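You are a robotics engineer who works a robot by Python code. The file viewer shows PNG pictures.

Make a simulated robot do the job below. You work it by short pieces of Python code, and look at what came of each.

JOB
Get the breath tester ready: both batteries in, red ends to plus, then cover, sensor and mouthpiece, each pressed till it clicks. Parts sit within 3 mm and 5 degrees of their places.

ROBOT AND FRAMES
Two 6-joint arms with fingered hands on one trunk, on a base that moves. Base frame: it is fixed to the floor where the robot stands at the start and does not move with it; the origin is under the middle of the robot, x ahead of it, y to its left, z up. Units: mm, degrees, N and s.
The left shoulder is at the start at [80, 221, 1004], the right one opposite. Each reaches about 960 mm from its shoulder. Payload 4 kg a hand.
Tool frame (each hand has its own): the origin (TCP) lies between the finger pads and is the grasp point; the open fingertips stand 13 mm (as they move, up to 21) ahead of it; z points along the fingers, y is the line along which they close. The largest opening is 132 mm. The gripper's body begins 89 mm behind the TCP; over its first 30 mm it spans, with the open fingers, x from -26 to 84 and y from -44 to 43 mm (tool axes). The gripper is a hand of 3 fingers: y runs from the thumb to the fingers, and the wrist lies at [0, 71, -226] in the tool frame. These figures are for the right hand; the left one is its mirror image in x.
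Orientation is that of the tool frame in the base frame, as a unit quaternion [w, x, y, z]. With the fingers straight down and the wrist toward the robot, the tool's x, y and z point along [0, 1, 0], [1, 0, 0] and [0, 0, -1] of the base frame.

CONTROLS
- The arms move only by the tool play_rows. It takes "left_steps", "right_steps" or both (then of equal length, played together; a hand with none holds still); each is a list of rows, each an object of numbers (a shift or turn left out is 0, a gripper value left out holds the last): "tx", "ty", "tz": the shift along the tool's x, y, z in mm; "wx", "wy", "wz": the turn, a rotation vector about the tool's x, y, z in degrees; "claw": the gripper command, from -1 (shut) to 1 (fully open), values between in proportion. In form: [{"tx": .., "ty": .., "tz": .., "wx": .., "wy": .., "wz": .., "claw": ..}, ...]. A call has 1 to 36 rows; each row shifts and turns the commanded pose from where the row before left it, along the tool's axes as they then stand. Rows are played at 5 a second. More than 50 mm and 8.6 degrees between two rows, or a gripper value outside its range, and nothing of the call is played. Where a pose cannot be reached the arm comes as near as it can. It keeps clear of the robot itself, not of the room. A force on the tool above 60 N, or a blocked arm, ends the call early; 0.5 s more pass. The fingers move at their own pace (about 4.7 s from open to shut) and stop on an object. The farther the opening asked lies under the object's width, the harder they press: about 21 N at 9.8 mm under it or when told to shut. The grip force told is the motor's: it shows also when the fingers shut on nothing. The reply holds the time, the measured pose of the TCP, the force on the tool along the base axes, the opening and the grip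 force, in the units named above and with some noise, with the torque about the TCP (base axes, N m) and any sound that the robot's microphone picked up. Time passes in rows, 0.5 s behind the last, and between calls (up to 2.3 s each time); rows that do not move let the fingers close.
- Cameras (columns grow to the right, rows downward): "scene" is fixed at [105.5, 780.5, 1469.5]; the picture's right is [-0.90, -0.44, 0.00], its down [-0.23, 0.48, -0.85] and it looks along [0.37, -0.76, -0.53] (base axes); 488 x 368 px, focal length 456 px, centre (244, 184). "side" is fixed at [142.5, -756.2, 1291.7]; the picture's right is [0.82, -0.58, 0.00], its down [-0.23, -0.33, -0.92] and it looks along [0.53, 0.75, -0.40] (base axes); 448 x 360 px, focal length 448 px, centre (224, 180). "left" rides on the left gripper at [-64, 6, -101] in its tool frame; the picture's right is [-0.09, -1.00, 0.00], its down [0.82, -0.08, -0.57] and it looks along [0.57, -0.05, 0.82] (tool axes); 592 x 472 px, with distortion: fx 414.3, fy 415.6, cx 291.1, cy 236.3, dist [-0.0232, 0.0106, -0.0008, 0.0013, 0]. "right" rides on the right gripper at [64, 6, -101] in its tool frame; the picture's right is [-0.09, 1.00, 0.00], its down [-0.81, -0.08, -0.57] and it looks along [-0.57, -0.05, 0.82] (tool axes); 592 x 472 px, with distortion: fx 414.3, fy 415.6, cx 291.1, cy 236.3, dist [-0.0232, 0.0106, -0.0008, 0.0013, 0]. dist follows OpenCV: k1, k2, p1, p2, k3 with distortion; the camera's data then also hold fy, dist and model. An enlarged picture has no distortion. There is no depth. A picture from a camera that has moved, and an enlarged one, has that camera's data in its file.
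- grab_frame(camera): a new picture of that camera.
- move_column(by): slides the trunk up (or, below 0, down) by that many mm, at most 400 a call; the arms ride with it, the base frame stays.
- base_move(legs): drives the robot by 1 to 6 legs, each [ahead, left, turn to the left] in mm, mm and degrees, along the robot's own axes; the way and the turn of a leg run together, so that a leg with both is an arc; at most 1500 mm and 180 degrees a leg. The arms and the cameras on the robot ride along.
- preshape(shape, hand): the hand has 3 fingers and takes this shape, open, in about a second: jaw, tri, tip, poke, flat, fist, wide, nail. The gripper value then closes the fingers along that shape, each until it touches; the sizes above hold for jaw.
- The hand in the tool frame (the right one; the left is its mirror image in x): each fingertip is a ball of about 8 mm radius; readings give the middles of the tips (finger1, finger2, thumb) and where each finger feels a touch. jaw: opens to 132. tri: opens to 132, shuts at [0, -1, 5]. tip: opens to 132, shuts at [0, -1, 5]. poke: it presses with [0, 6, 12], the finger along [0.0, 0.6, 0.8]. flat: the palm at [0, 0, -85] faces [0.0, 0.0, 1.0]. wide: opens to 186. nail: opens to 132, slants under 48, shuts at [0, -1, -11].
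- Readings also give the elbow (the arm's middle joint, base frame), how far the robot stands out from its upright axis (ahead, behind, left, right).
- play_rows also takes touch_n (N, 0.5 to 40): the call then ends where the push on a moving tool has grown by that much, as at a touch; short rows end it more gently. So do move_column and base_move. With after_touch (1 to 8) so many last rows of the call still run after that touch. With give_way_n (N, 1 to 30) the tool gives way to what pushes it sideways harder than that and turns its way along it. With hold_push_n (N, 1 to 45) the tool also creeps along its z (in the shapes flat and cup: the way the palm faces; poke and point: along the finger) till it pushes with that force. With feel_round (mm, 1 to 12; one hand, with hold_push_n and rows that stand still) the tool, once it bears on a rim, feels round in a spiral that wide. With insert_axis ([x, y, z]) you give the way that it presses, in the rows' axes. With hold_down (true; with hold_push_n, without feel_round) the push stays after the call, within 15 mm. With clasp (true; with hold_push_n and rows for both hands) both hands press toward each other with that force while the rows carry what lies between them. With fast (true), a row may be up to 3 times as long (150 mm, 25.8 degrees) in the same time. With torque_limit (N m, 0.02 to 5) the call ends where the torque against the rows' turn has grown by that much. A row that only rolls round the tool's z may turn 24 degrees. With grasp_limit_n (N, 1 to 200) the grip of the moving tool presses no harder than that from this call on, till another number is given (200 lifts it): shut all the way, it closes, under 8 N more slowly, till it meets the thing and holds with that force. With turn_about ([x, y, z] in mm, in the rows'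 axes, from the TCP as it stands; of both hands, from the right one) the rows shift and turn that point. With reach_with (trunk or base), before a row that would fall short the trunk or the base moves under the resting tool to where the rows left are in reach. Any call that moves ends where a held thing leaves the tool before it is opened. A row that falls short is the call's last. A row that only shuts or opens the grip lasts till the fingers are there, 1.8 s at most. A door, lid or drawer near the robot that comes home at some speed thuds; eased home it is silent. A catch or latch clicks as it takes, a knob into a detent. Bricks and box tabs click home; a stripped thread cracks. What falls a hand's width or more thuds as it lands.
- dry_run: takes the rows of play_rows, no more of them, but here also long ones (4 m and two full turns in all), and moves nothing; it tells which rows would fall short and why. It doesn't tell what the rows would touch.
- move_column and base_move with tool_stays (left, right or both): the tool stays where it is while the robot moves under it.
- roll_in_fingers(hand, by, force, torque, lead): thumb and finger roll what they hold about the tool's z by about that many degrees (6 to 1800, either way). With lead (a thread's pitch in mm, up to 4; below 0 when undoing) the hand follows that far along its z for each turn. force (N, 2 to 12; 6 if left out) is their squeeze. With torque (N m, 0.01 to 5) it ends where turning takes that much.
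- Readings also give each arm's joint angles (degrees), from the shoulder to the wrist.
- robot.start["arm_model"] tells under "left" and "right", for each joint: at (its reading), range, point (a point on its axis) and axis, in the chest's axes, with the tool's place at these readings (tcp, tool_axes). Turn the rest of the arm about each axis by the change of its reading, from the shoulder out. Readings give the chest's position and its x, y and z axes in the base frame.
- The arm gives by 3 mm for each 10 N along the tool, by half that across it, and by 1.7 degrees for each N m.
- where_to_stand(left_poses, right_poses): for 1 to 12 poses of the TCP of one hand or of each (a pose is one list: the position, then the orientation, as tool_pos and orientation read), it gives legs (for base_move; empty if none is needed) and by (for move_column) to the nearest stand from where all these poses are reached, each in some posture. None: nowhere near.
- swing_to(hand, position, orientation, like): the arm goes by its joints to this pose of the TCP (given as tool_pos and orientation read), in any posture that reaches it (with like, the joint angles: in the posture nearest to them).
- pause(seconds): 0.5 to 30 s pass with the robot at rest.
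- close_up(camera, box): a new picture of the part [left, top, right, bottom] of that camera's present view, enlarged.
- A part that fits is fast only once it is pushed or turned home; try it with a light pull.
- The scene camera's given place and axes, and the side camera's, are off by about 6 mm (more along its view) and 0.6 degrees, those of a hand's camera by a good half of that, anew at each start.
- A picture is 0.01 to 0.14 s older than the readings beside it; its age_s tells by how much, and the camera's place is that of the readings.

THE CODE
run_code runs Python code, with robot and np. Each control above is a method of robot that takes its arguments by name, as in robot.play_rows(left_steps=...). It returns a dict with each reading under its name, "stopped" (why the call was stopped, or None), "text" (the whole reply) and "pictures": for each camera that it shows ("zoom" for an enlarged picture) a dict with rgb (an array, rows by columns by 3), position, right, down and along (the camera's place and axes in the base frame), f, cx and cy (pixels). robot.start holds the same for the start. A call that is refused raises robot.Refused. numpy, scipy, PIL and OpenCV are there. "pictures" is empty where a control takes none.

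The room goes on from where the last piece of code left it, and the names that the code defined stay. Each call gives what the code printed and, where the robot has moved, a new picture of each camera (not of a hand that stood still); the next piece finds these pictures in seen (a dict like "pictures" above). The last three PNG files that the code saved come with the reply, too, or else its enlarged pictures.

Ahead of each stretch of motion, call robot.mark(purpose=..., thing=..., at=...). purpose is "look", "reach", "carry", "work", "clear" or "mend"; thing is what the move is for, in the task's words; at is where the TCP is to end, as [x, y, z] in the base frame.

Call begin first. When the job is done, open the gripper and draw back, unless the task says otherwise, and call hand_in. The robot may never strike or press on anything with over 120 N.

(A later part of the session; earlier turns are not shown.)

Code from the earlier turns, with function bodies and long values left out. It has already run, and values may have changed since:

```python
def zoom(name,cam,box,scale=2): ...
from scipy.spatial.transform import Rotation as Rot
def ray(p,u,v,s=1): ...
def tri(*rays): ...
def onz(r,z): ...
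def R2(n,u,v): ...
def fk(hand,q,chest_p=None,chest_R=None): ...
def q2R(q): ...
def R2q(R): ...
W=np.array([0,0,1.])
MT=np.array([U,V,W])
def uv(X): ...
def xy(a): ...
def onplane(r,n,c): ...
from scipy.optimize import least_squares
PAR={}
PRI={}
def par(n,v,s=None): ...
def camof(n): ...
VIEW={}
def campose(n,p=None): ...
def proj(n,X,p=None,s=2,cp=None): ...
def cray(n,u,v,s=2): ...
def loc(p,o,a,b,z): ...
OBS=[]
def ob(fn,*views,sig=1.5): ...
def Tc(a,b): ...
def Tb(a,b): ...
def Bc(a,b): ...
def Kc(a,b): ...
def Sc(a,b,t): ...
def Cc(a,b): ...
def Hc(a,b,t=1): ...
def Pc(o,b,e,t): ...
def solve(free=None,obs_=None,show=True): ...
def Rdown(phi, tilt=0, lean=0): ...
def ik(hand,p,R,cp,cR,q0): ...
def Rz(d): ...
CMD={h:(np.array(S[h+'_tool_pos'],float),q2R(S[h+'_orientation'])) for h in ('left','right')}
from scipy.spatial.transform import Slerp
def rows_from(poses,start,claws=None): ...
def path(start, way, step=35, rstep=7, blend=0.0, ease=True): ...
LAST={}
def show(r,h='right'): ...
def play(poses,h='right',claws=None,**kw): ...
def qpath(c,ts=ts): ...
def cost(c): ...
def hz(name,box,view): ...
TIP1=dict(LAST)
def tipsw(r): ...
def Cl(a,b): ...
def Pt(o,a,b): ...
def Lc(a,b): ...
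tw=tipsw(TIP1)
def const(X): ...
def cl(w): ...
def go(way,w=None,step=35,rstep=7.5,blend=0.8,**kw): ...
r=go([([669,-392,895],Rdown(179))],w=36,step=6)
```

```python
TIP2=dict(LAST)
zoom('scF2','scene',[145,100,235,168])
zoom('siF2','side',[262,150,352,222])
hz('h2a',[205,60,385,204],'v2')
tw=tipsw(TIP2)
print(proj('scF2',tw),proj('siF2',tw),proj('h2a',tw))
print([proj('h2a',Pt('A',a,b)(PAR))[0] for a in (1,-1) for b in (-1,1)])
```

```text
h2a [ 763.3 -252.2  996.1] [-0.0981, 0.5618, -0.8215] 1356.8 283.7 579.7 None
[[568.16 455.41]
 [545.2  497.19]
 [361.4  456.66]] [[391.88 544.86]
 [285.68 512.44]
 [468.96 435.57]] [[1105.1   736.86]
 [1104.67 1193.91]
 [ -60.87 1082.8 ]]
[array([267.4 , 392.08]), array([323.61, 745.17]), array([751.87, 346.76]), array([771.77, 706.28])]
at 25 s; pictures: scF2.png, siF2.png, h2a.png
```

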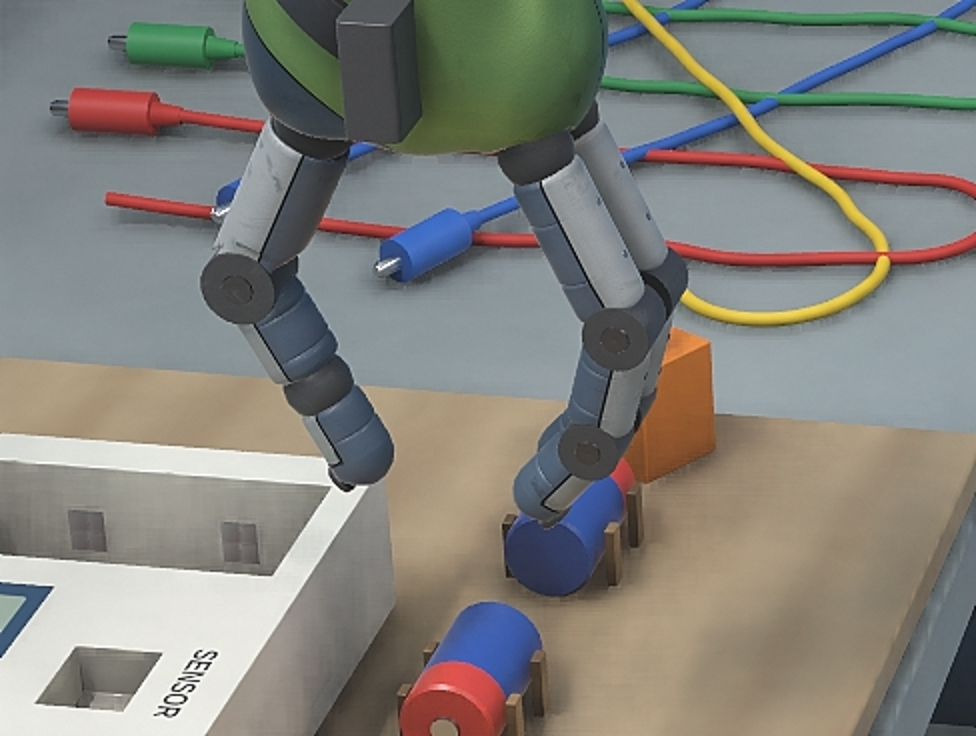

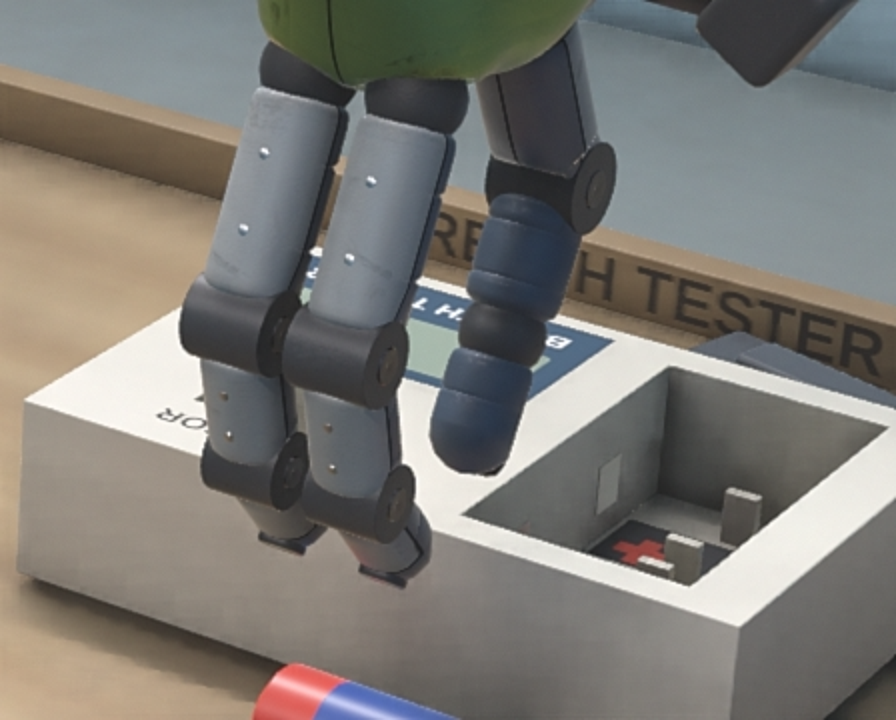

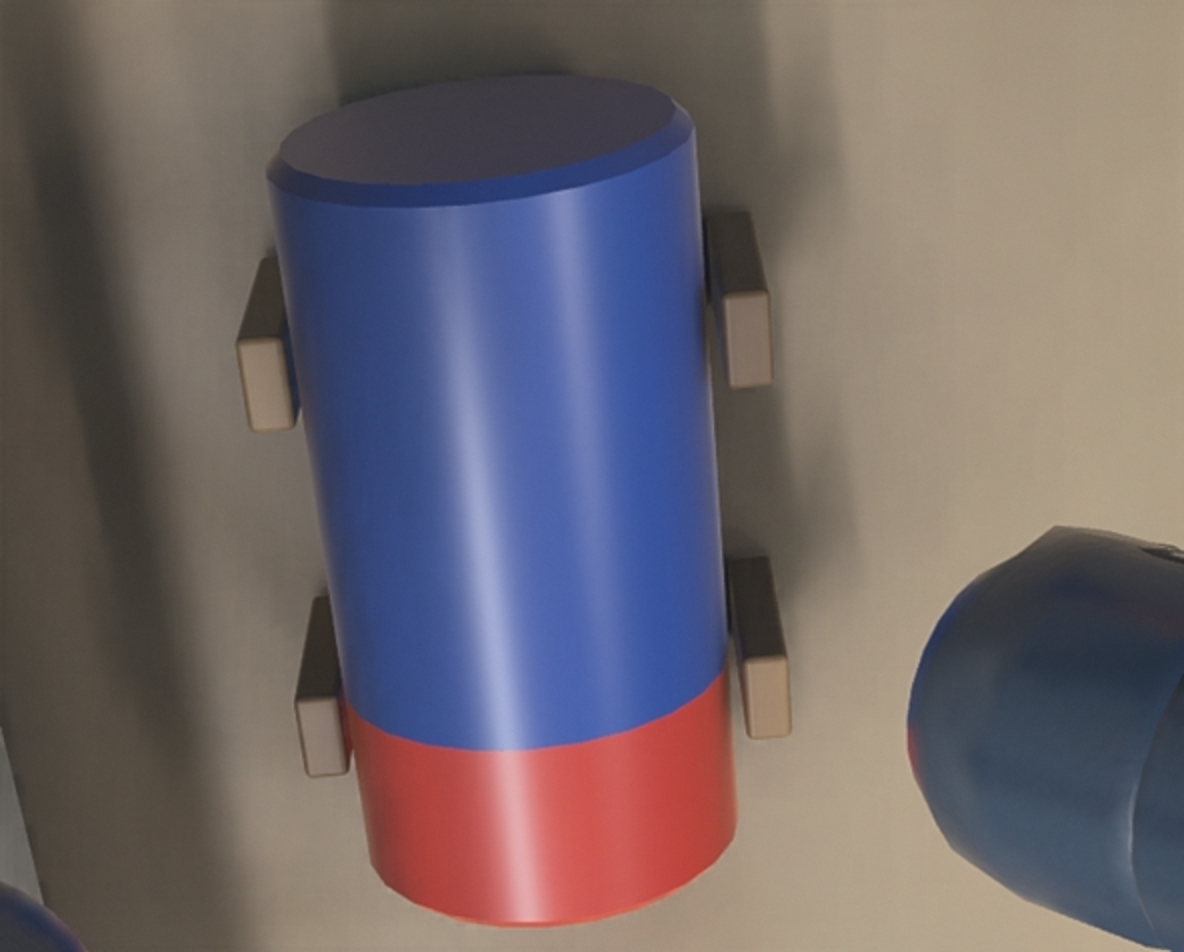

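```python
ob(Pt('A',1,-1),('h2a',267,383),sig=2); ob(Pt('A',1,1),('h2a',323,735),sig=2); ob(Pt('A',-1,-1),('h2a',748,339),sig=2); ob(Pt('A',-1,1),('h2a',768,696),sig=2)
ob(lambda p: loc(p,'A',0,-p['bl'],p['zb']+p['bz']),('h2a',477,129),sig=4)
def intool(T_,n,px,x):
    p=np.array(T_['right_tool_pos']);R=q2R(T_['right_orientation'])
    X=onplane(cray(n,*px),R[:,0],R[:,0]@p+x); return R.T@(X-p)
print('w36 thumb',[intool(TIP2,'scF2',px,x) for px,x in [((361,453),0),((318,386),0),((234,290),-11),((312,130),0),((347,490),-3)]])
print('w36 finger',[intool(TIP2,'scF2',px,x) for px,x in [((543,491),-12),((587,454),-21),((615,340),-22),((535,155),-12),((548,527),-15)]])
print('w132 thumb',[intool(TIP1,'scF1',px,x) for px,x in [((146,497),0),((165,418),0),((179,296),-11),((297,110),0)]])
print('w132 finger',[intool(TIP1,'scF1',px,x) for px,x in [((778,563),-12),((748,483),-21),((687,341),-22),((555,130),-12)]])
hz('h2b',[0,45,220,220],'v2'); hz('h2c',[85,270,245,398],'v2')
print(proj('h2b',[f(PAR) for f in (Bc(-1,-1),Bc(-1,1),Cl(1,-1),Cl(-1,1),Cl(-1,-1))]),proj('h2c',[f(PAR) for f in (Tc(-1,1),Kc(-1,1))]))
```

```text
w36 thumb [array([ -0.  , -26.85,   3.09]), array([ -0.  , -36.85, -15.4 ]), array([-11.  , -52.74, -46.36]), array([  0.  , -31.86, -86.89]), array([ -3.  , -30.55,  12.69])]
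w36 finger [array([-12.  ,  25.6 ,   3.61]), array([-21.  ,  40.74, -12.72]), array([-22.  ,  50.25, -45.68]), array([-12.  ,  29.71, -89.6 ]), array([-15.  ,  27.2 ,  12.33])]
w132 thumb [array([ -0.  , -75.06,   3.92]), array([ -0.  , -68.63, -15.31]), array([-11.  , -58.45, -48.44]), array([ -0.  , -31.54, -87.92])]
w132 finger [array([-12.  ,  73.45,   5.23]), array([-21.  ,  69.82, -16.92]), array([-22.  ,  58.16, -48.97]), array([-12.  ,  29.14, -90.61])]
h2b [ 763.3 -252.2  996.1] [-0.0981, 0.5618, -0.8215] 1095.3 780.2 514.4 None
h2c [ 763.3 -252.2  996.1] [-0.0981, 0.5618, -0.8215] 1512.3 760.3 -120.8 None
[[585.33 104.29]
 [849.41 893.78]
 [ 60.01 512.13]
 [246.2  493.01]
 [640.88 452.49]] [[1096.2   825.11]
 [ 654.38  568.97]]
at 25 s; pictures: h2b.png, h2c.png
```

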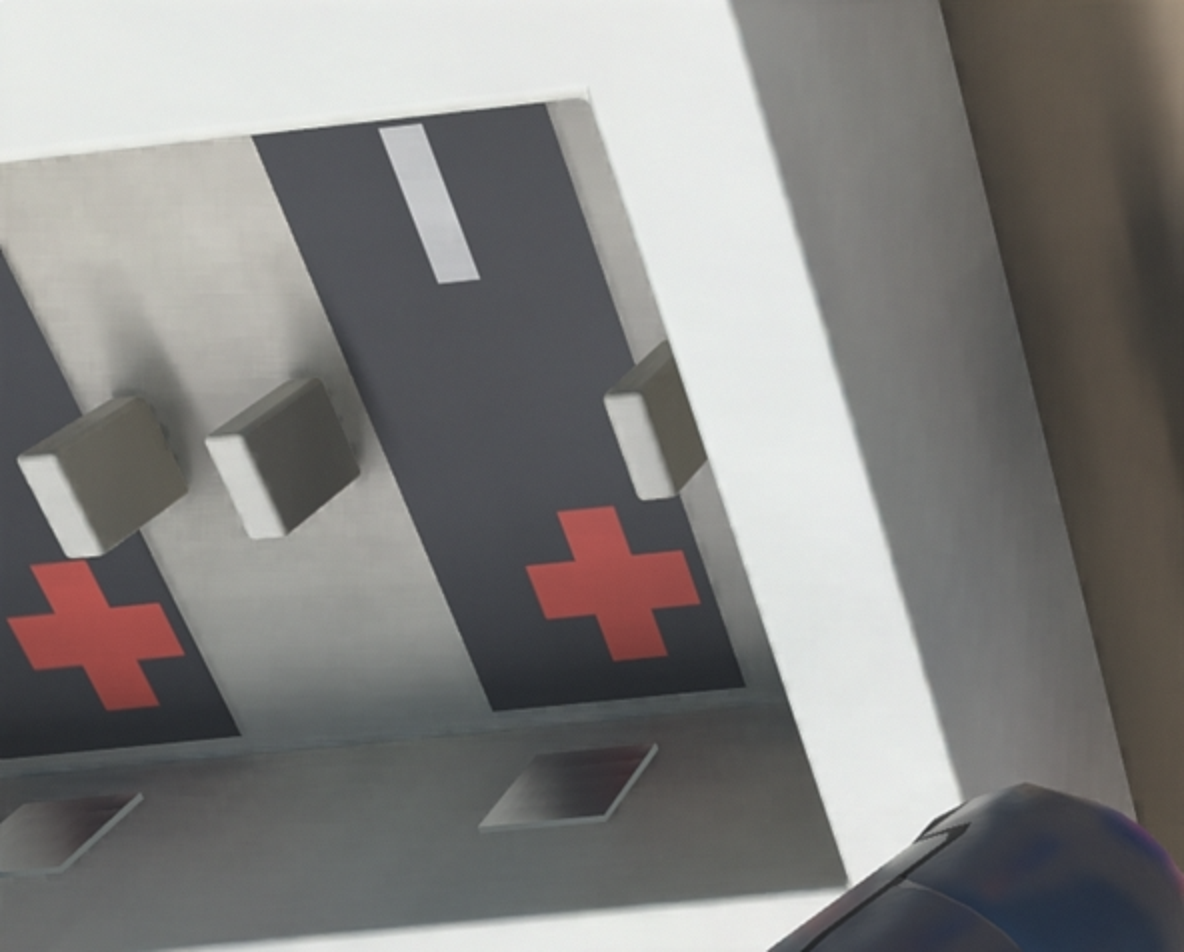

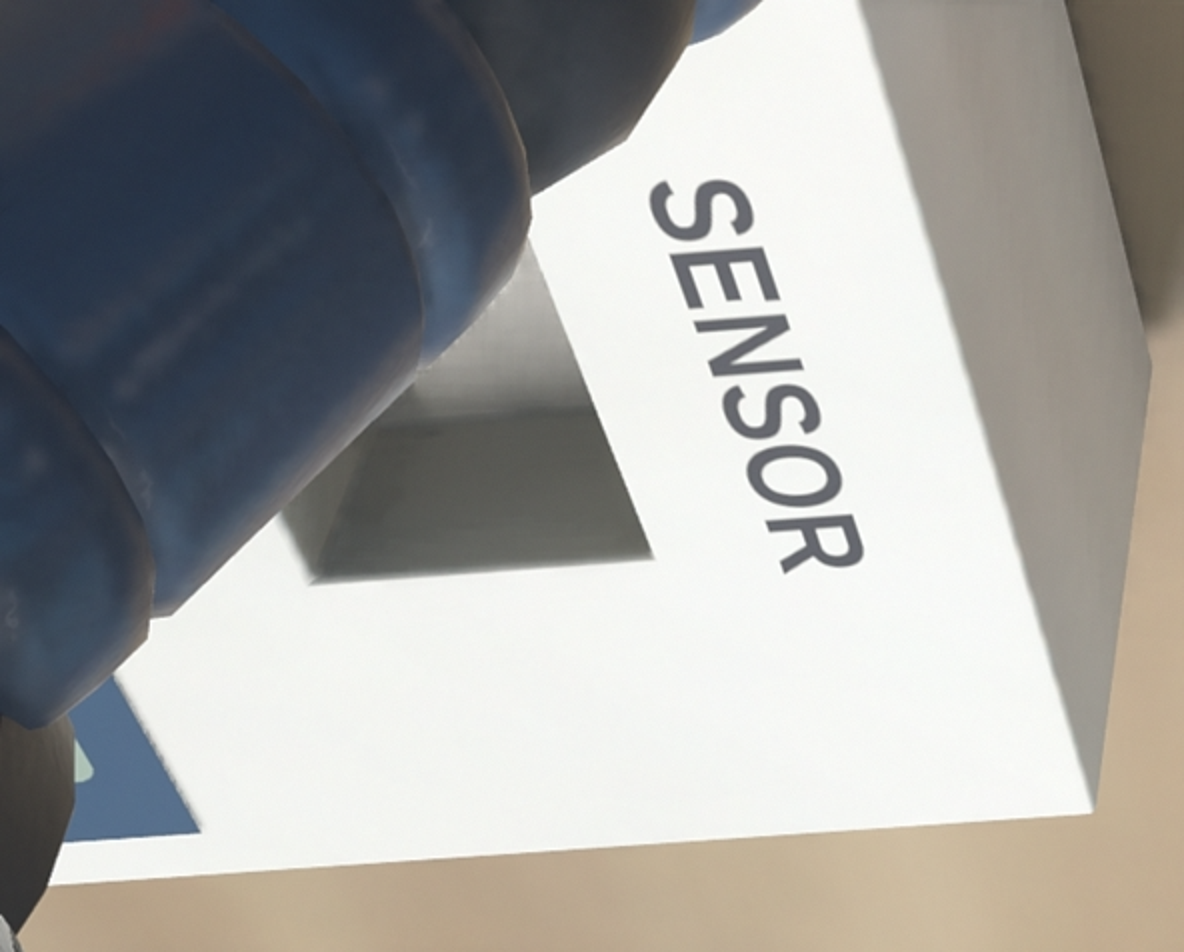

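```python
ob(Bc(-1,-1),('h2b',588,97),sig=2.5); ob(Bc(-1,1),('h2b',849,886),sig=2); ob(Cl(1,-1),('h2b',62,505),sig=2); ob(Cl(-1,1),('h2b',247,487),sig=2); ob(Cl(-1,-1),('h2b',641,446),sig=2)
ob(Tc(-1,1),('h2c',1094,813),sig=2); ob(Kc(-1,1),('h2c',655,559),sig=2); ob(Kc(1,1),('h2c',311,585),sig=2); ob(Lc(-1,1),('h2c',203,833),sig=2)
for i in range(3): PRI[f'v1_t{i}']=(0,.8); PRI[f'v1_r{i}']=(0,.12)
solve()
RB=13.0
def grasp_pose(C,phi,alpha=36,beta=-7.5):
    # C: battery axis middle (bench axes). fingers at alpha, thumb at beta above the horizontal
    f=(RB+8)*np.array([np.cos(np.radians(alpha)),np.sin(np.radians(alpha))]); t=(RB+9)*np.array([-np.cos(np.radians(beta)),np.sin(np.radians(beta))])
    d=f-t; L=np.linalg.norm(d); tilt=np.degrees(np.arctan2(d[1],d[0])+np.arcsin(1.1/L)); w=L-17
    R=Rdown(phi,-tilt); h=Rdown(phi)[:,1]
    Fw=xy(C)+f[0]*h+f[1]*W
    return uv(Fw-R@np.array([-0.1,w/2+8,5.2])),R,w,tilt
CA=[PAR['Au'],PAR['Av'],PAR['zb']+13]
gA,RA,wA,tA=grasp_pose(CA,PAR['Aa']); print(gA,wA,tA,'axis in tool',RA.T@xy(np.array(CA)-gA))
cp=np.array(LAST['chest position']); cR=np.array(LAST['chest axes']).T
def ikpos(p,qw,q0):
    def f(x):
        q=np.array([x[0],x[1],0,x[2],*qw]); return fk('right',q,cp,cR)[0]-p
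    x=least_squares(f,[q0[0],q0[1],q0[3]]).x; return np.array([x[0],x[1],0,x[2],*qw])
def wristpath(pts,R1,qguess,n):
    # TCP along pts (callable of 0..1, bench axes); the wrist joints go evenly to the end posture
    p0,R0=CMD['right']; q0,_=ik('right',p0,R0,cp,cR,LAST['right_joint angles']); q1,e=ik('right',xy(pts(1)),R1,cp,cR,qguess)
    ts=np.linspace(0,1,60); Rs=[];q=q0;Qs=[]
    for t in ts:
        q=ikpos(xy(pts(t)),q0[4:]+t*(q1-q0)[4:],q); Qs.append(q); Rs.append(fk('right',q,cp,cR)[1])
    Rs[0]=R0;Rs[-1]=R1; sl=Slerp(ts,Rot.from_matrix(Rs))
    w=np.ones(n); w[0]=w[-1]=.5; tt=np.clip(np.cumsum(w)/w.sum(),0,1)
    Qs=np.array(Qs); print('q end',q1.round(0),e,'min',Qs.min(0).round(0),'max',Qs.max(0).round(0))
    return [(xy(pts(t)),sl(t).as_matrix()) for t in tt]
def rowmax(pl):
    rr=rows_from(pl,CMD['right']); return max(np.linalg.norm([r['tx'],r['ty'],r['tz']]) for r in rr),max(np.linalg.norm([r['wx'],r['wy'],r['wz']]) for r in rr)
def bez(*c):
    c=np.array(c,float)
    def f(t):
        x=c
        while len(x)>1: x=x[:-1]*(1-t)+x[1:]*t
        return x[0]
    return f
hovA=gA+np.array([-9,0,32])
a0=uv(CMD['right'][0])
pl=wristpath(bez(a0,[655,-391,898],hovA),RA,[60,15,0,70,-15,-100,-45],24)
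print(rowmax(pl))
for p,R in pl[::2]: print(uv(p),uv(R[:,2]),uv(R[:,1]))
print(robot.dry_run(right_steps=rows_from(pl,CMD['right']))['text'])
for a,t in [([790,-408,857],-20),([790,-408,890],-20),([790,-408,890],-23),([660,-395,890],-23),([720,-400,895],-23),([720,-400,895],-30)]:
    print(a,t,ik('right',xy(a),Rdown(0,t),cp,cR,[60,15,0,70,-15,-100,-45])[0].round(0))
```

```text
rms 0.7302954732568401
scene_t0=0.18±3.01; scene_r0=0.29±0.07; scene_t1=2.64±1.77; scene_r1=0.06±0.13; scene_t2=2.51±3.14; scene_r2=0.34±0.10; side_t0=-1.18±2.04; side_r0=-0.21±0.06; side_t1=2.83±1.13; side_r1=0.64±0.13; side_t2=5.73±2.34; side_r2=0.03±0.08; hand_t0=2.16±0.66; hand_r0=0.13±0.07; hand_t1=-0.82±0.56; hand_r1=0.14±0.09; hand_t2=1.65±0.54; hand_r2=0.15±0.13; zb=812.72±0.55; Tu=768.85±0.52; Tv=-363.21±0.45; Ta=-0.53±0.13; Th=46.49±0.20; Tw=59.64±0.14; Tl=87.61±0.23; Bw=49.88±0.12; Bl=26.68±0.08; Bv=-44.94±0.15; Ku=-23.84±0.10; Kv=42.00±0.14; Kw=11.69±0.07; Kl=15.72±0.09; Tf=3.03±0.35; Su=659.43±0.64; Sv=-556.05±0.54; Sa=-30.24±0.48; Sw=10.37±0.14; Sl=14.75±0.14; Sh=34.99±0.21; Sn=13.97±0.32; Mu=782.20±0.82; Mv=-105.43±0.93; Mh=54.83±0.30; Cu=886.36±0.77; Cv=-394.73±0.69; Ca=-15.75±0.31; Cw=30.87±0.39; Cl=54.01±0.40; Cz=7.39±0.41; Hw=5.84±0.27; Hl=24.49±0.27; Hz=21.37±0.39; Au=669.08±0.47; Av=-390.14±0.39; Aa=-0.99±0.19; Du=667.08±0.58; Dv=-489.65±0.46; Da=-0.69±0.54; bz=12.97±0.28; bl=24.59±0.22; pw=16.43±0.25; pl=11.95±0.06; pt=2.76±0.10; ph=16.96±0.18; v1_t0=-0.05±0.44; v1_r0=-0.05±0.07; v1_t1=-0.51±0.41; v1_r1=0.11±0.09; v1_t2=0.33±0.35; v1_r2=-0.02±0.06; v0_t0=-0.07±0.30; v0_r0=0.04±0.05; v0_t1=-0.05±0.30; v0_r1=-0.05±0.06; v0_t2=-0.01±0.30; v0_r2=0.00±0.06; Kd=14.01±0.53; Bd=32.65±0.51; slot=21.96±0.08; clw=14.86±0.07; clh=12.72±0.52; pc=14.85±0.06; plus=14.00±50.00; Mc=15.87±0.41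; Lu=28.96±0.14; Lv=39.84±0.16; Lw=24.95±0.10; Ll=42.37±0.14; Lz=0.61±0.13; v2_t0=0.10±0.29; v2_r0=-0.02±0.05; v2_t1=0.11±0.29; v2_r1=0.03±0.06; v2_t2=-0.03±0.28; v2_r2=0.01±0.05
outlier sc2 [580. 139.] [-10.47  -2.51]
outlier si2 [430. 367.] [5.86 0.01]
[ 665.32 -389.97  834.93] 24.6776560293361 22.923987570002485 axis in tool [-0.1  -0.12  9.95]
q end [  62.    0.    0.   92.  -12. -104.  -44.] 4.102858735844271e-13 min [  56.  -11.    0.   92.  -12. -104.  -44.] max [ 66.   0.   0. 103.  30. -68. 129.]
(np.float64(2.574820695625608), np.float64(10.043500699852537))
[ 668.4  -391.96  895.11] [-0.02 -0.05 -1.  ] [-1.   -0.06  0.02]
[ 666.14 -391.78  895.25] [-0.05 -0.23 -0.97] [-0.94 -0.33  0.12]
[ 664.11 -391.61  894.87] [-0.03 -0.38 -0.92] [-0.79 -0.55  0.25]
[ 662.31 -391.43  893.97] [ 0.03 -0.5  -0.87] [-0.59 -0.71  0.39]
[ 660.74 -391.26  892.56] [ 0.12 -0.57 -0.82] [-0.35 -0.79  0.5 ]
[ 659.41 -391.08  890.64] [ 0.21 -0.59 -0.78] [-0.1  -0.81  0.58]
[ 658.31 -390.9   888.2 ] [ 0.3  -0.57 -0.76] [ 0.14 -0.76  0.63]
[ 657.44 -390.73  885.24] [ 0.38 -0.52 -0.77] [ 0.36 -0.68  0.64]
[ 656.8  -390.55  881.77] [ 0.44 -0.44 -0.79] [ 0.56 -0.55  0.62]
[ 656.39 -390.37  877.79] [ 0.46 -0.33 -0.82] [ 0.72 -0.41  0.57]
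[ 656.21 -390.2   873.28] [ 0.46 -0.2  -0.87] [ 0.83 -0.24  0.5 ]
[ 656.27 -390.02  868.27] [ 0.41 -0.05 -0.91] [ 0.91 -0.06  0.41]
every row is in reach
right fingertips at the last pose, as now bent (base frame): [[761.0, -172.0, 872.0], [768.0, -195.0, 872.0], [717.0, -196.0, 853.0]]
[790, -408, 857] -20 [  52.   22.    0.   62.  -11. -100.  -34.]
[790, -408, 890] -20 [  52.   21.    0.   69.  -11. -106.  -35.]
[790, -408, 890] -23 [  53.   19.    0.   71.  -10. -104.  -35.]
[660, -395, 890] -23 [  62.    1.    0.   94.  -12. -108.  -46.]
[720, -400, 895] -23 [  57.    9.    0.   86.  -11. -108.  -40.]
[720, -400, 895] -30 [  60.    5.    0.   90.   -7. -102.  -42.]
at 25 s; pictures: scene, side
```

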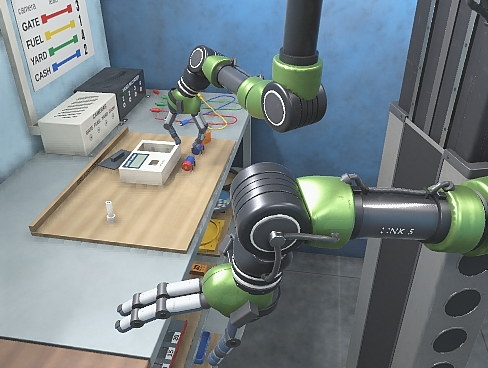

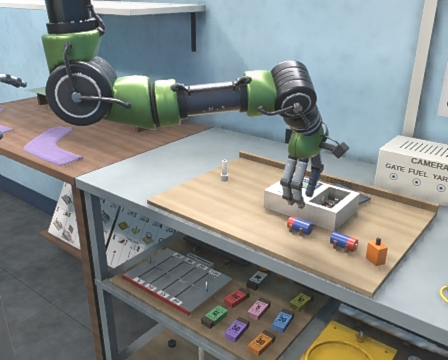

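```python
def turnpath(pts,phi0,phi1,R1,extra,n,armdir=-42):
    R0=CMD['right'][1]
    e0=Rot.from_matrix(R0@Rdown(phi0).T).as_rotvec(); e1=Rot.from_matrix(R1@Rdown(phi1).T).as_rotvec()
    d=xy([np.cos(np.radians(armdir)),np.sin(np.radians(armdir)),0]); ax=np.cross(-W,d)
    ts=np.linspace(0,1,201)
    Rs=Rot.from_matrix([Rot.from_rotvec(e0*(1-t)+e1*t+ax*np.radians(extra)*np.sin(np.pi*t)).as_matrix()@Rdown(phi0+(phi1-phi0)*t) for t in ts])
    s=np.r_[0,np.cumsum((Rs[1:]*Rs[:-1].inv()).magnitude())]; s/=s[-1]
    w=np.ones(n); w[0]=w[-1]=.5; tt=np.interp(np.cumsum(w)/w.sum(),s,ts); sl=Slerp(ts,Rs)
    return [(xy(pts(t)),sl(t).as_matrix()) for t in tt]
def jcheck(pl):
    q=np.array(LAST['right_joint angles']);Q=[];E=0
    for p,R in pl:
        q,e=ik('right',p,R,cp,cR,q);Q.append(q);E=max(E,e)
    Q=np.array(Q); print('joints min',Q.min(0).round(0),'max',Q.max(0).round(0),'err',round(E,1),'rows',len(pl),np.round(rowmax(pl),1)); return Q
for ex in (6,10,14,18):
    pl=turnpath(bez(a0,[655,-391,898],hovA),179,359,RA,ex,24); Q=jcheck(pl)
    if Q[:,5].min()>-111: break
assert Q[:,5].min()>-111 and rowmax(pl)[1]<8.6
robot.mark(purpose='reach',thing='first battery',at=list(map(float,xy(gA))))
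r=play(pl,claws=[cl(31)]*len(pl))
TIP3=dict(LAST)
hz('h3a',[170,90,400,273],'v3')
print([proj('h3a',Pt('A',a,b)(PAR))[0] for a in (1,-1) for b in (-1,1)])
zoom('scF3','scene',[150,115,230,175])
```

```text
joints min [  62.   -4.    0.   89.  -12. -117.  -44.] max [ 73.   4.   0.  99.  45. -70. 125.] err 0.0 rows 24 [2.6 7.9]
joints min [  62.   -4.    0.   91.  -12. -114.  -44.] max [ 73.   2.   0.  99.  45. -69. 125.] err 0.0 rows 24 [2.6 7.9]
joints min [  62.   -5.    0.   92.  -12. -112.  -44.] max [ 74.   0.   0.  99.  46. -69. 124.] err 0.0 rows 24 [2.6 7.9]
joints min [  62.   -6.    0.   92.  -12. -109.  -44.] max [ 74.   0.   0.  99.  47. -69. 124.] err 0.0 rows 24 [2.6 7.9]
t 29.8 stopped None uv [ 655.85 -389.12  866.4 ]
  wrist_force [0.9, 0.4, 0.0]; torque [0.02, 0.02, -0.03]; gripper_width 28.7; grasp_force 0.0; fingertips [[12.3, 23.7, 4.4], [-12.3, 22.7, 4.4], [-0.4, -24.9, 5.1]]; joint angles [62.2, 0.2, 0.0, 91.8, -11.8, -104.7, -43.6]
  * right joints allow a turn about the tool's z of [230.0, -120.0]
h3a [ 689.5 -136.5  963.6] [0.4063, -0.4824, -0.776] 1062.2 312.1 378.7 None
[array([754.09, 477.21]), array([733.34, 173.52]), array([386.46, 583.18]), array([328.95, 272.64])]
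at 30 s; pictures: scene, right, side, h3a.png, scF3.png
```

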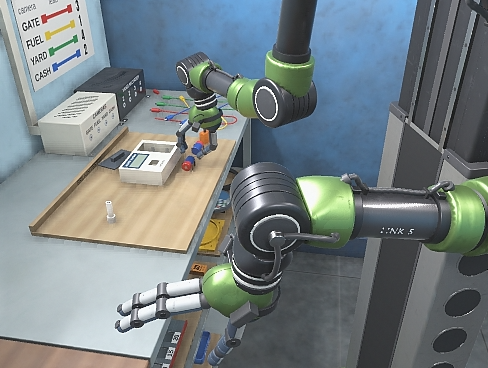

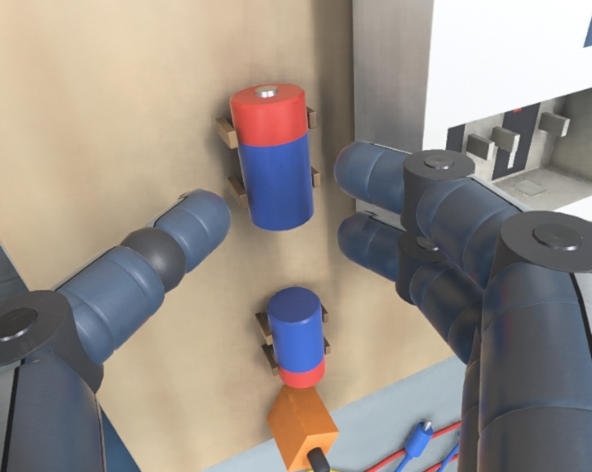

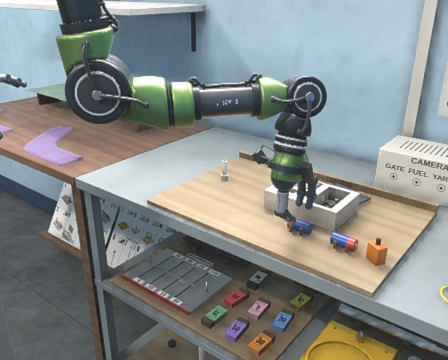

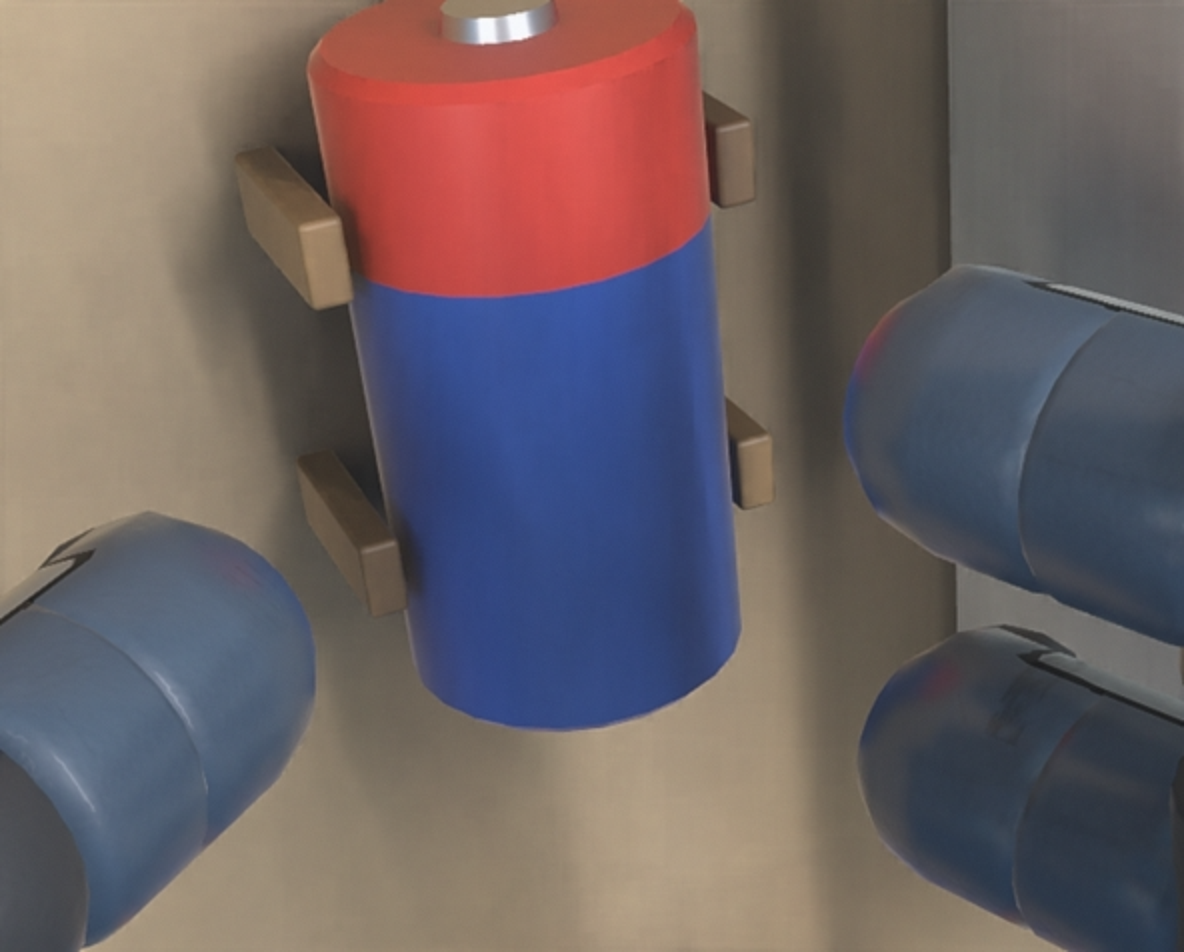

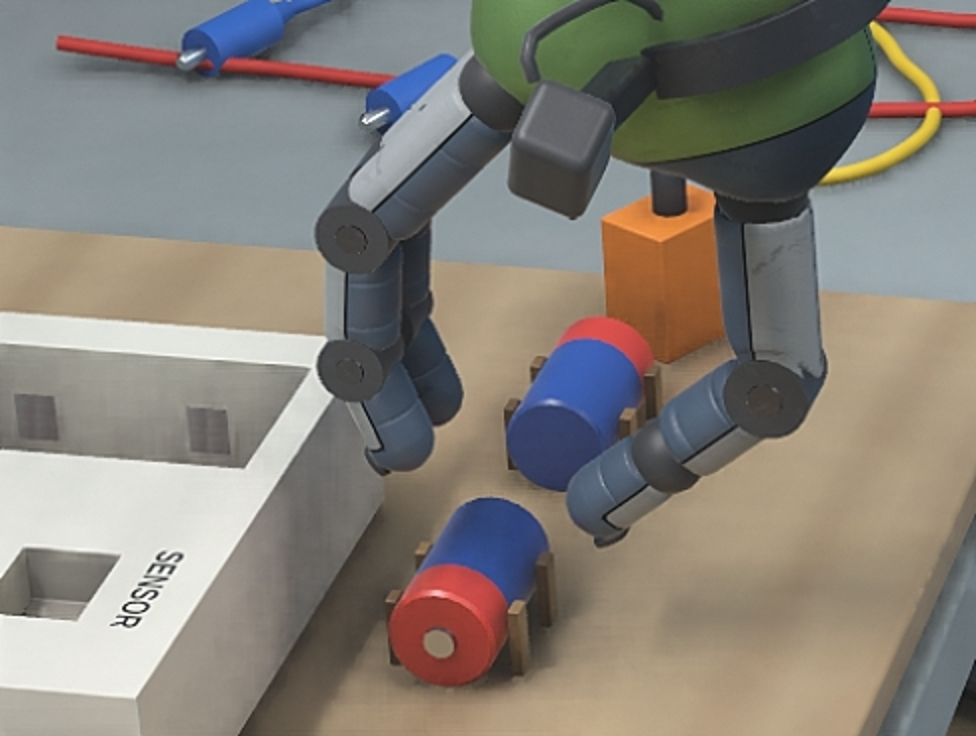

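```python
hz('h3b',[225,278,370,394],'v3'); hz('h3c',[240,372,365,472],'v3'); hz('h3d',[420,70,592,207],'v3')
print([proj('h3b',Pt('D',a,b)(PAR))[0] for a in (1,-1) for b in (-1,1)])
print([(a,b,t,proj('h3c',Sc(a,b,t)(PAR))[0]) for a in (1,-1) for b in (-1,1) for t in (0,1)])
print(proj('h3d',[f(PAR) for f in (Bc(-1,1),Cl(1,1),Cl(1,-1),Cl(-1,1))]))
```

```text
h3b [ 689.5 -136.5  963.6] [0.4063, -0.4824, -0.776] 1684.7 270.2 -167.9 None
h3c [ 689.5 -136.5  963.6] [0.4063, -0.4824, -0.776] 1946.7 242.9 -637.5 None
h3d [ 689.5 -136.5  963.6] [0.4063, -0.4824, -0.776] 1409.1 -439.1 571.7 None
[array([836.37, 581.75]), array([816.67, 324.  ]), array([413.42, 757.46]), array([363.69, 501.62])]
[(1, -1, 0, array([510.51, 409.46])), (1, -1, 1, array([731.27, 879.81])), (1, 1, 0, array([673.99,  99.1 ])), (1, 1, 1, array([924.37, 555.02])), (-1, -1, 0, array([246.34, 434.68])), (-1, -1, 1, array([446.18, 929.65])), (-1, 1, 0, array([405.27, 112.08])), (-1, 1, 1, array([634.57, 591.62]))]
[[177.16 423.3 ]
 [985.11 413.05]
 [643.61 520.36]
 [469.91 574.95]]
at 30 s; pictures: h3b.png, h3c.png, h3d.png
```

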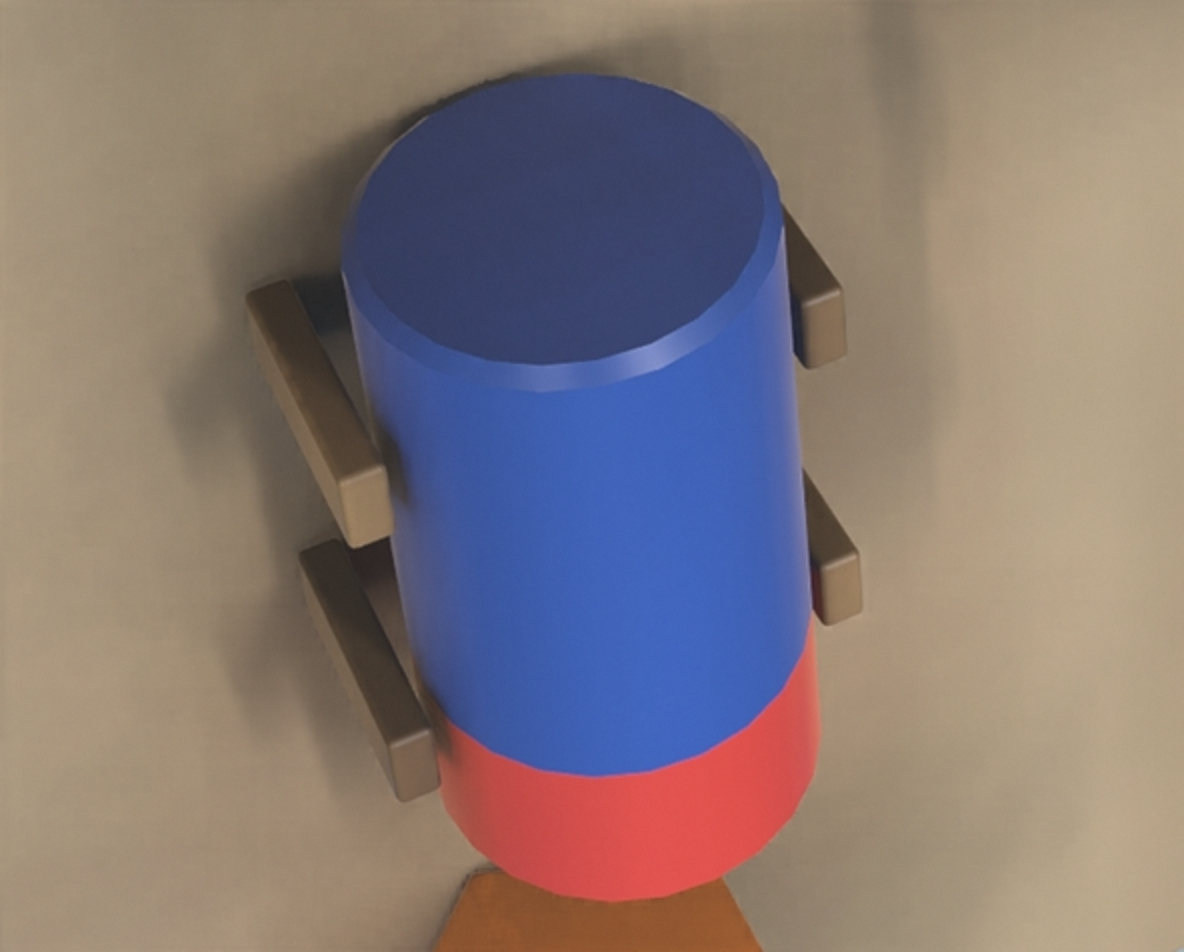

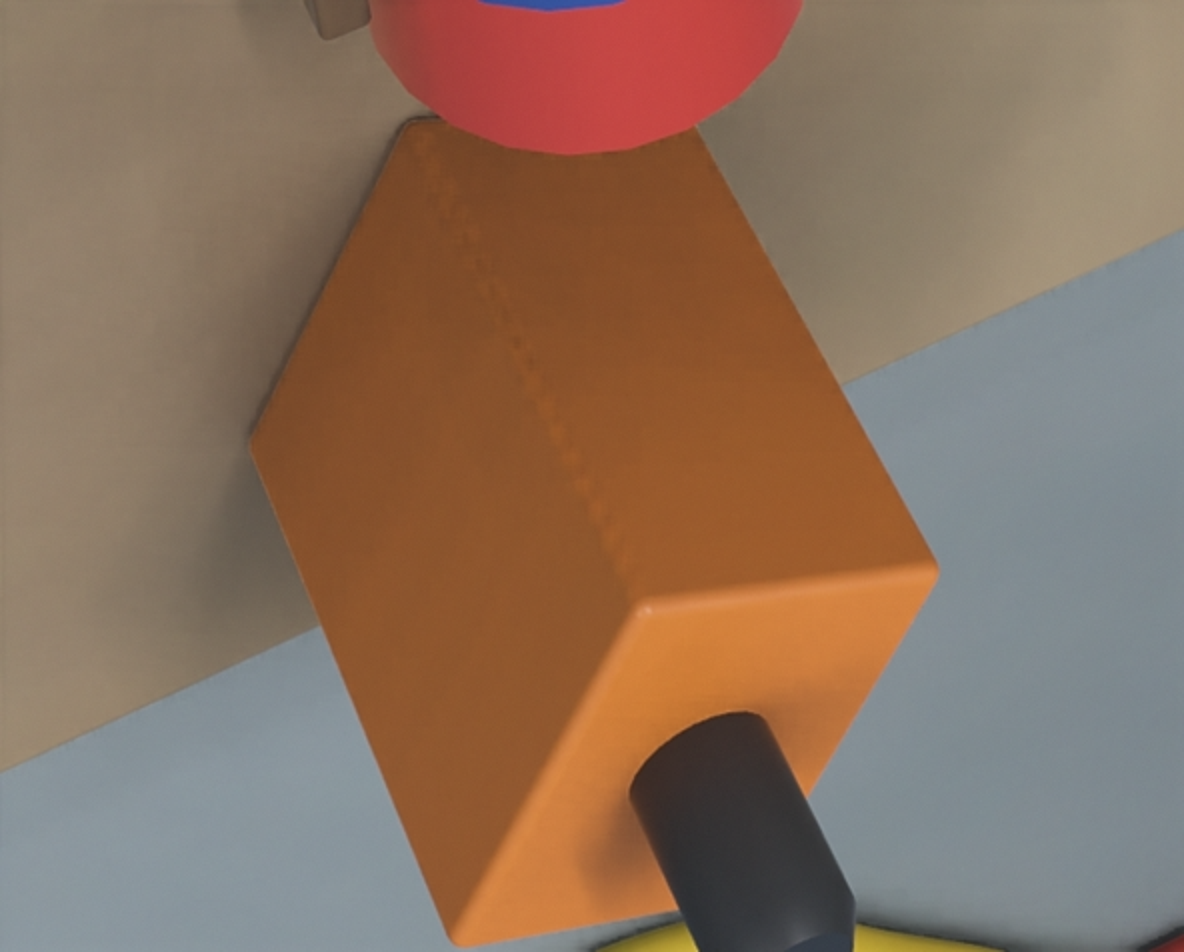

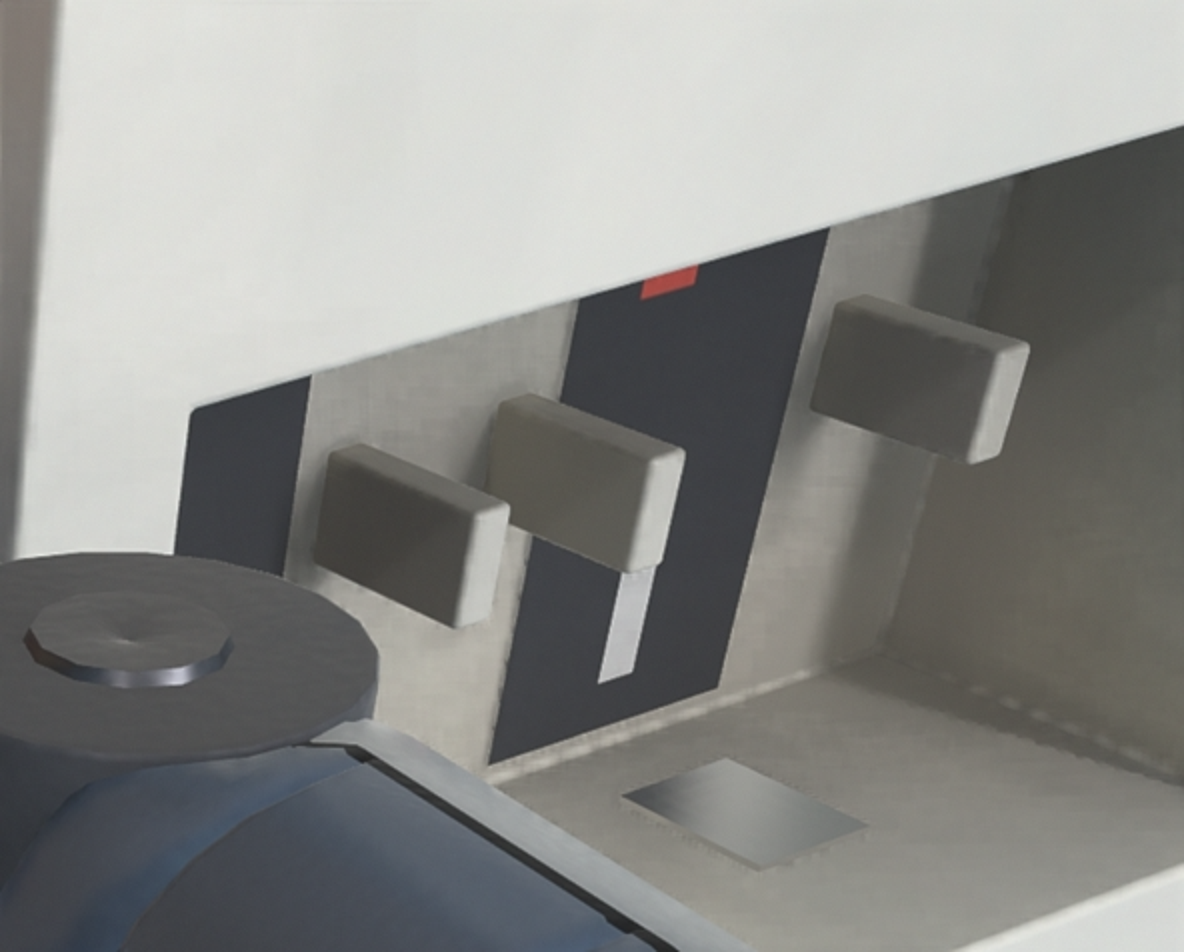

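```python
ob(Pt('A',1,-1),('h3a',755,472),sig=2); ob(Pt('A',1,1),('h3a',735,162),sig=2); ob(Pt('A',-1,-1),('h3a',384,578),sig=2); ob(Pt('A',-1,1),('h3a',326,263),sig=2)
ob(Pt('D',1,-1),('h3b',841,588),sig=2); ob(Pt('D',1,1),('h3b',824,328),sig=2); ob(Pt('D',-1,-1),('h3b',414,766),sig=2); ob(Pt('D',-1,1),('h3b',366,507),sig=2)
ob(lambda p: loc(p,'D',0,p['bl'],p['zb']+p['bz']),('h3b',559,219),sig=3)
ob(Sc(1,1,1),('h3c',941,566),sig=2.5);ob(Sc(-1,1,1),('h3c',642,607),sig=2.5);ob(Sc(-1,-1,1),('h3c',452,950),sig=2.5);ob(Sc(-1,-1,0),('h3c',247,442),sig=2.5);ob(Sc(-1,1,0),('h3c',406,118),sig=3)
ob(Bc(-1,1),('h3d',190,408),sig=2.5);ob(Cl(1,1),('h3d',1000,403),sig=2.5);ob(Cl(1,-1),('h3d',657,510),sig=2.5);ob(Cl(-1,1),('h3d',482,566),sig=2.5)
ob(lambda p: loc(p,'T',p['Bw'],p['Bv']-p['Bl'],p['zb']+p['Th']-p['Bd']),('h3d',887,650),sig=5)
OBS[:]=[o for o in OBS if not (o[0]=='sc2' and o[2][0]==580)]
solve()
CA=np.array([PAR['Au'],PAR['Av'],PAR['zb']+13])
gA,RA,wA,tA=grasp_pose(CA,PAR['Aa']); print(gA,wA,tA)
tips=np.array(LAST['right_fingertips'])
for d in ([0,0,0],[-1,0,3],[-2,0,8],[-4,0,15]):
    t=(xy(gA+np.array(d))+tips@RA.T)@MT.T-CA
    print(d,t.round(1).tolist(),np.hypot(t[:,0],t[:,2])-np.array([21,21,22]))
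```

```text
rms 0.6081074337346375
scene_t0=-0.91±2.63; scene_r0=0.30±0.07; scene_t1=2.96±1.72; scene_r1=0.09±0.11; scene_t2=3.56±2.98; scene_r2=0.35±0.09; side_t0=-1.32±1.90; side_r0=-0.25±0.06; side_t1=2.13±1.05; side_r1=0.65±0.12; side_t2=6.73±2.22; side_r2=0.05±0.07; hand_t0=2.20±0.32; hand_r0=0.18±0.06; hand_t1=-0.55±0.38; hand_r1=0.12±0.07; hand_t2=2.49±0.50; hand_r2=0.21±0.10; zb=812.74±0.53; Tu=768.77±0.34; Tv=-362.93±0.33; Ta=-0.57±0.11; Th=46.51±0.18; Tw=59.57±0.14; Tl=87.51±0.22; Bw=49.83±0.11; Bl=26.65±0.08; Bv=-44.88±0.15; Ku=-23.82±0.10; Kv=41.96±0.14; Kw=11.68±0.07; Kl=15.70±0.09; Tf=3.10±0.34; Su=659.59±0.42; Sv=-555.56±0.46; Sa=-30.07±0.30; Sw=10.58±0.09; Sl=14.75±0.09; Sh=35.24±0.15; Sn=13.74±0.31; Mu=782.28±0.67; Mv=-105.40±0.85; Mh=54.77±0.28; Cu=886.14±0.64; Cv=-394.49±0.59; Ca=-15.76±0.31; Cw=30.81±0.39; Cl=53.96±0.39; Cz=7.44±0.38; Hw=5.83±0.27; Hl=24.47±0.27; Hz=21.39±0.37; Au=669.07±0.24; Av=-389.73±0.22; Aa=-1.04±0.16; Du=667.08±0.32; Dv=-489.34±0.33; Da=-1.09±0.23; bz=13.21±0.23; bl=24.66±0.19; pw=16.32±0.18; pl=11.95±0.05; pt=2.75±0.10; ph=17.02±0.14; v1_t0=-0.02±0.42; v1_r0=-0.08±0.07; v1_t1=-0.42±0.39; v1_r1=0.11±0.08; v1_t2=-0.09±0.38; v1_r2=-0.04±0.06; v0_t0=-0.04±0.30; v0_r0=0.04±0.05; v0_t1=-0.05±0.30; v0_r1=-0.03±0.05; v0_t2=-0.01±0.30; v0_r2=0.00±0.05; Kd=13.99±0.53; Bd=32.32±0.35; slot=21.94±0.07; clw=14.84±0.07; clh=12.40±0.34; pc=14.86±0.05; plus=14.00±50.00; Mc=15.84±0.40; Lu=28.93±0.14; Lv=39.81±0.16; Lw=24.92±0.10; Ll=42.32±0.13; Lz=0.58±0.13; v2_t0=0.14±0.29; v2_r0=-0.04±0.05; v2_t1=0.23±0.29; v2_r1=0.02±0.06; v2_t2=-0.49±0.34; v2_r2=-0.00±0.05; v3_t0=-0.06±0.28; v3_r0=0.03±0.05; v3_t1=-0.11±0.28; v3_r1=-0.01±0.05; v3_t2=0.58±0.37; v3_r2=0.02±0.05
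outlier si2 [430. 367.] [6.64 0.28]
[ 665.31 -389.56  834.95] 24.6776560293361 22.923987570002485
[0, 0, 0] [[20.0, 12.0, 14.4], [18.6, -12.5, 14.0], [-24.7, 0.1, -5.2]] [3.64 2.3  3.25]
[-1, 0, 3] [[19.0, 12.0, 17.4], [17.6, -12.5, 17.0], [-25.7, 0.1, -2.2]] [4.75 3.49 3.81]
[-2, 0, 8] [[18.0, 12.0, 22.4], [16.6, -12.5, 22.0], [-26.7, 0.1, 2.8]] [7.73 6.58 4.86]
[-4, 0, 15] [[16.0, 12.0, 29.4], [14.6, -12.5, 29.0], [-28.7, 0.1, 9.8]] [12.46 11.48  8.35]
at 30 s; pictures: none, as the robot has not moved
```

```python
r=go([(gA+np.array([-0.2,-0.3,2.0]),RA)],step=5,touch_n=3)
print(r['text'])
zoom('scF4','scene',[160,130,225,179])
zoom('siF4','side',[265,190,335,246])
```

```text
t 31.8 stopped None uv [ 666.2  -390.79  837.  ]
  wrist_force [0.8, -0.2, -0.1]; torque [0.01, 0.02, -0.03]; gripper_width 28.7; grasp_force 0.0; fingertips [[12.3, 23.7, 4.4], [-12.3, 22.7, 4.4], [-0.4, -24.9, 5.1]]; joint angles [61.4, 1.8, 0.0, 84.9, -11.5, -99.7, -41.7]
  * right joints allow a turn about the tool's z of [220.0, -110.0]
time: 31.8
left_tool_pos: [357.6, 467.5, 993.6]
left_orientation: [0.232, 0.429, 0.813, 0.319]
left_wrist_force: [0.2, -0.4, 0.0]
left_torque: [0.0, 0.01, -0.02]
left_gripper_width: 132.1
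left_grasp_force: 0.1
left_shape: jaw
left_fingertips: [[-12.0, 74.1, 5.0], [12.2, 74.0, 5.1], [0.2, -75.6, 4.9]]
left_joint angles: [-0.4, -35.5, 0.0, 135.7, 6.3, -94.3, -1.9]
left_elbow: [-33.7, 229.3, 1173.0]
right_tool_pos: [749.1, -188.1, 837.0]
right_orientation: [0.119, 0.596, 0.779, 0.157]
right_wrist_force: [0.8, -0.2, -0.1]
right_torque: [0.01, 0.02, -0.03]
right_gripper_width: 28.7
right_grasp_force: 0.0
right_shape: tip
right_fingertips: [[12.3, 23.7, 4.4], [-12.3, 22.7, 4.4], [-0.4, -24.9, 5.1]]
right_joint angles: [61.4, 1.8, 0.0, 84.9, -11.5, -99.7, -41.7]
right_elbow: [420.7, -45.9, 1130.6]
right joints allow a turn about the tool's z of: [220.0, -110.0]
trunk travel left (down, up): [-757.0, 83.0]
robot x, y, heading: [183.1, 109.9, 35.5]
stands out: [417.0, 290.0, 292.0, 620.0]
chest position: [184.1, 110.0, 1503.9]
chest axes: [[0.8151, 0.5793, -0.0006], [-0.5793, 0.8151, 0.0007], [0.0008, -0.0002, 1.0]]
at 32 s; pictures: scene, right, side, scF4.png, siF4.png
```

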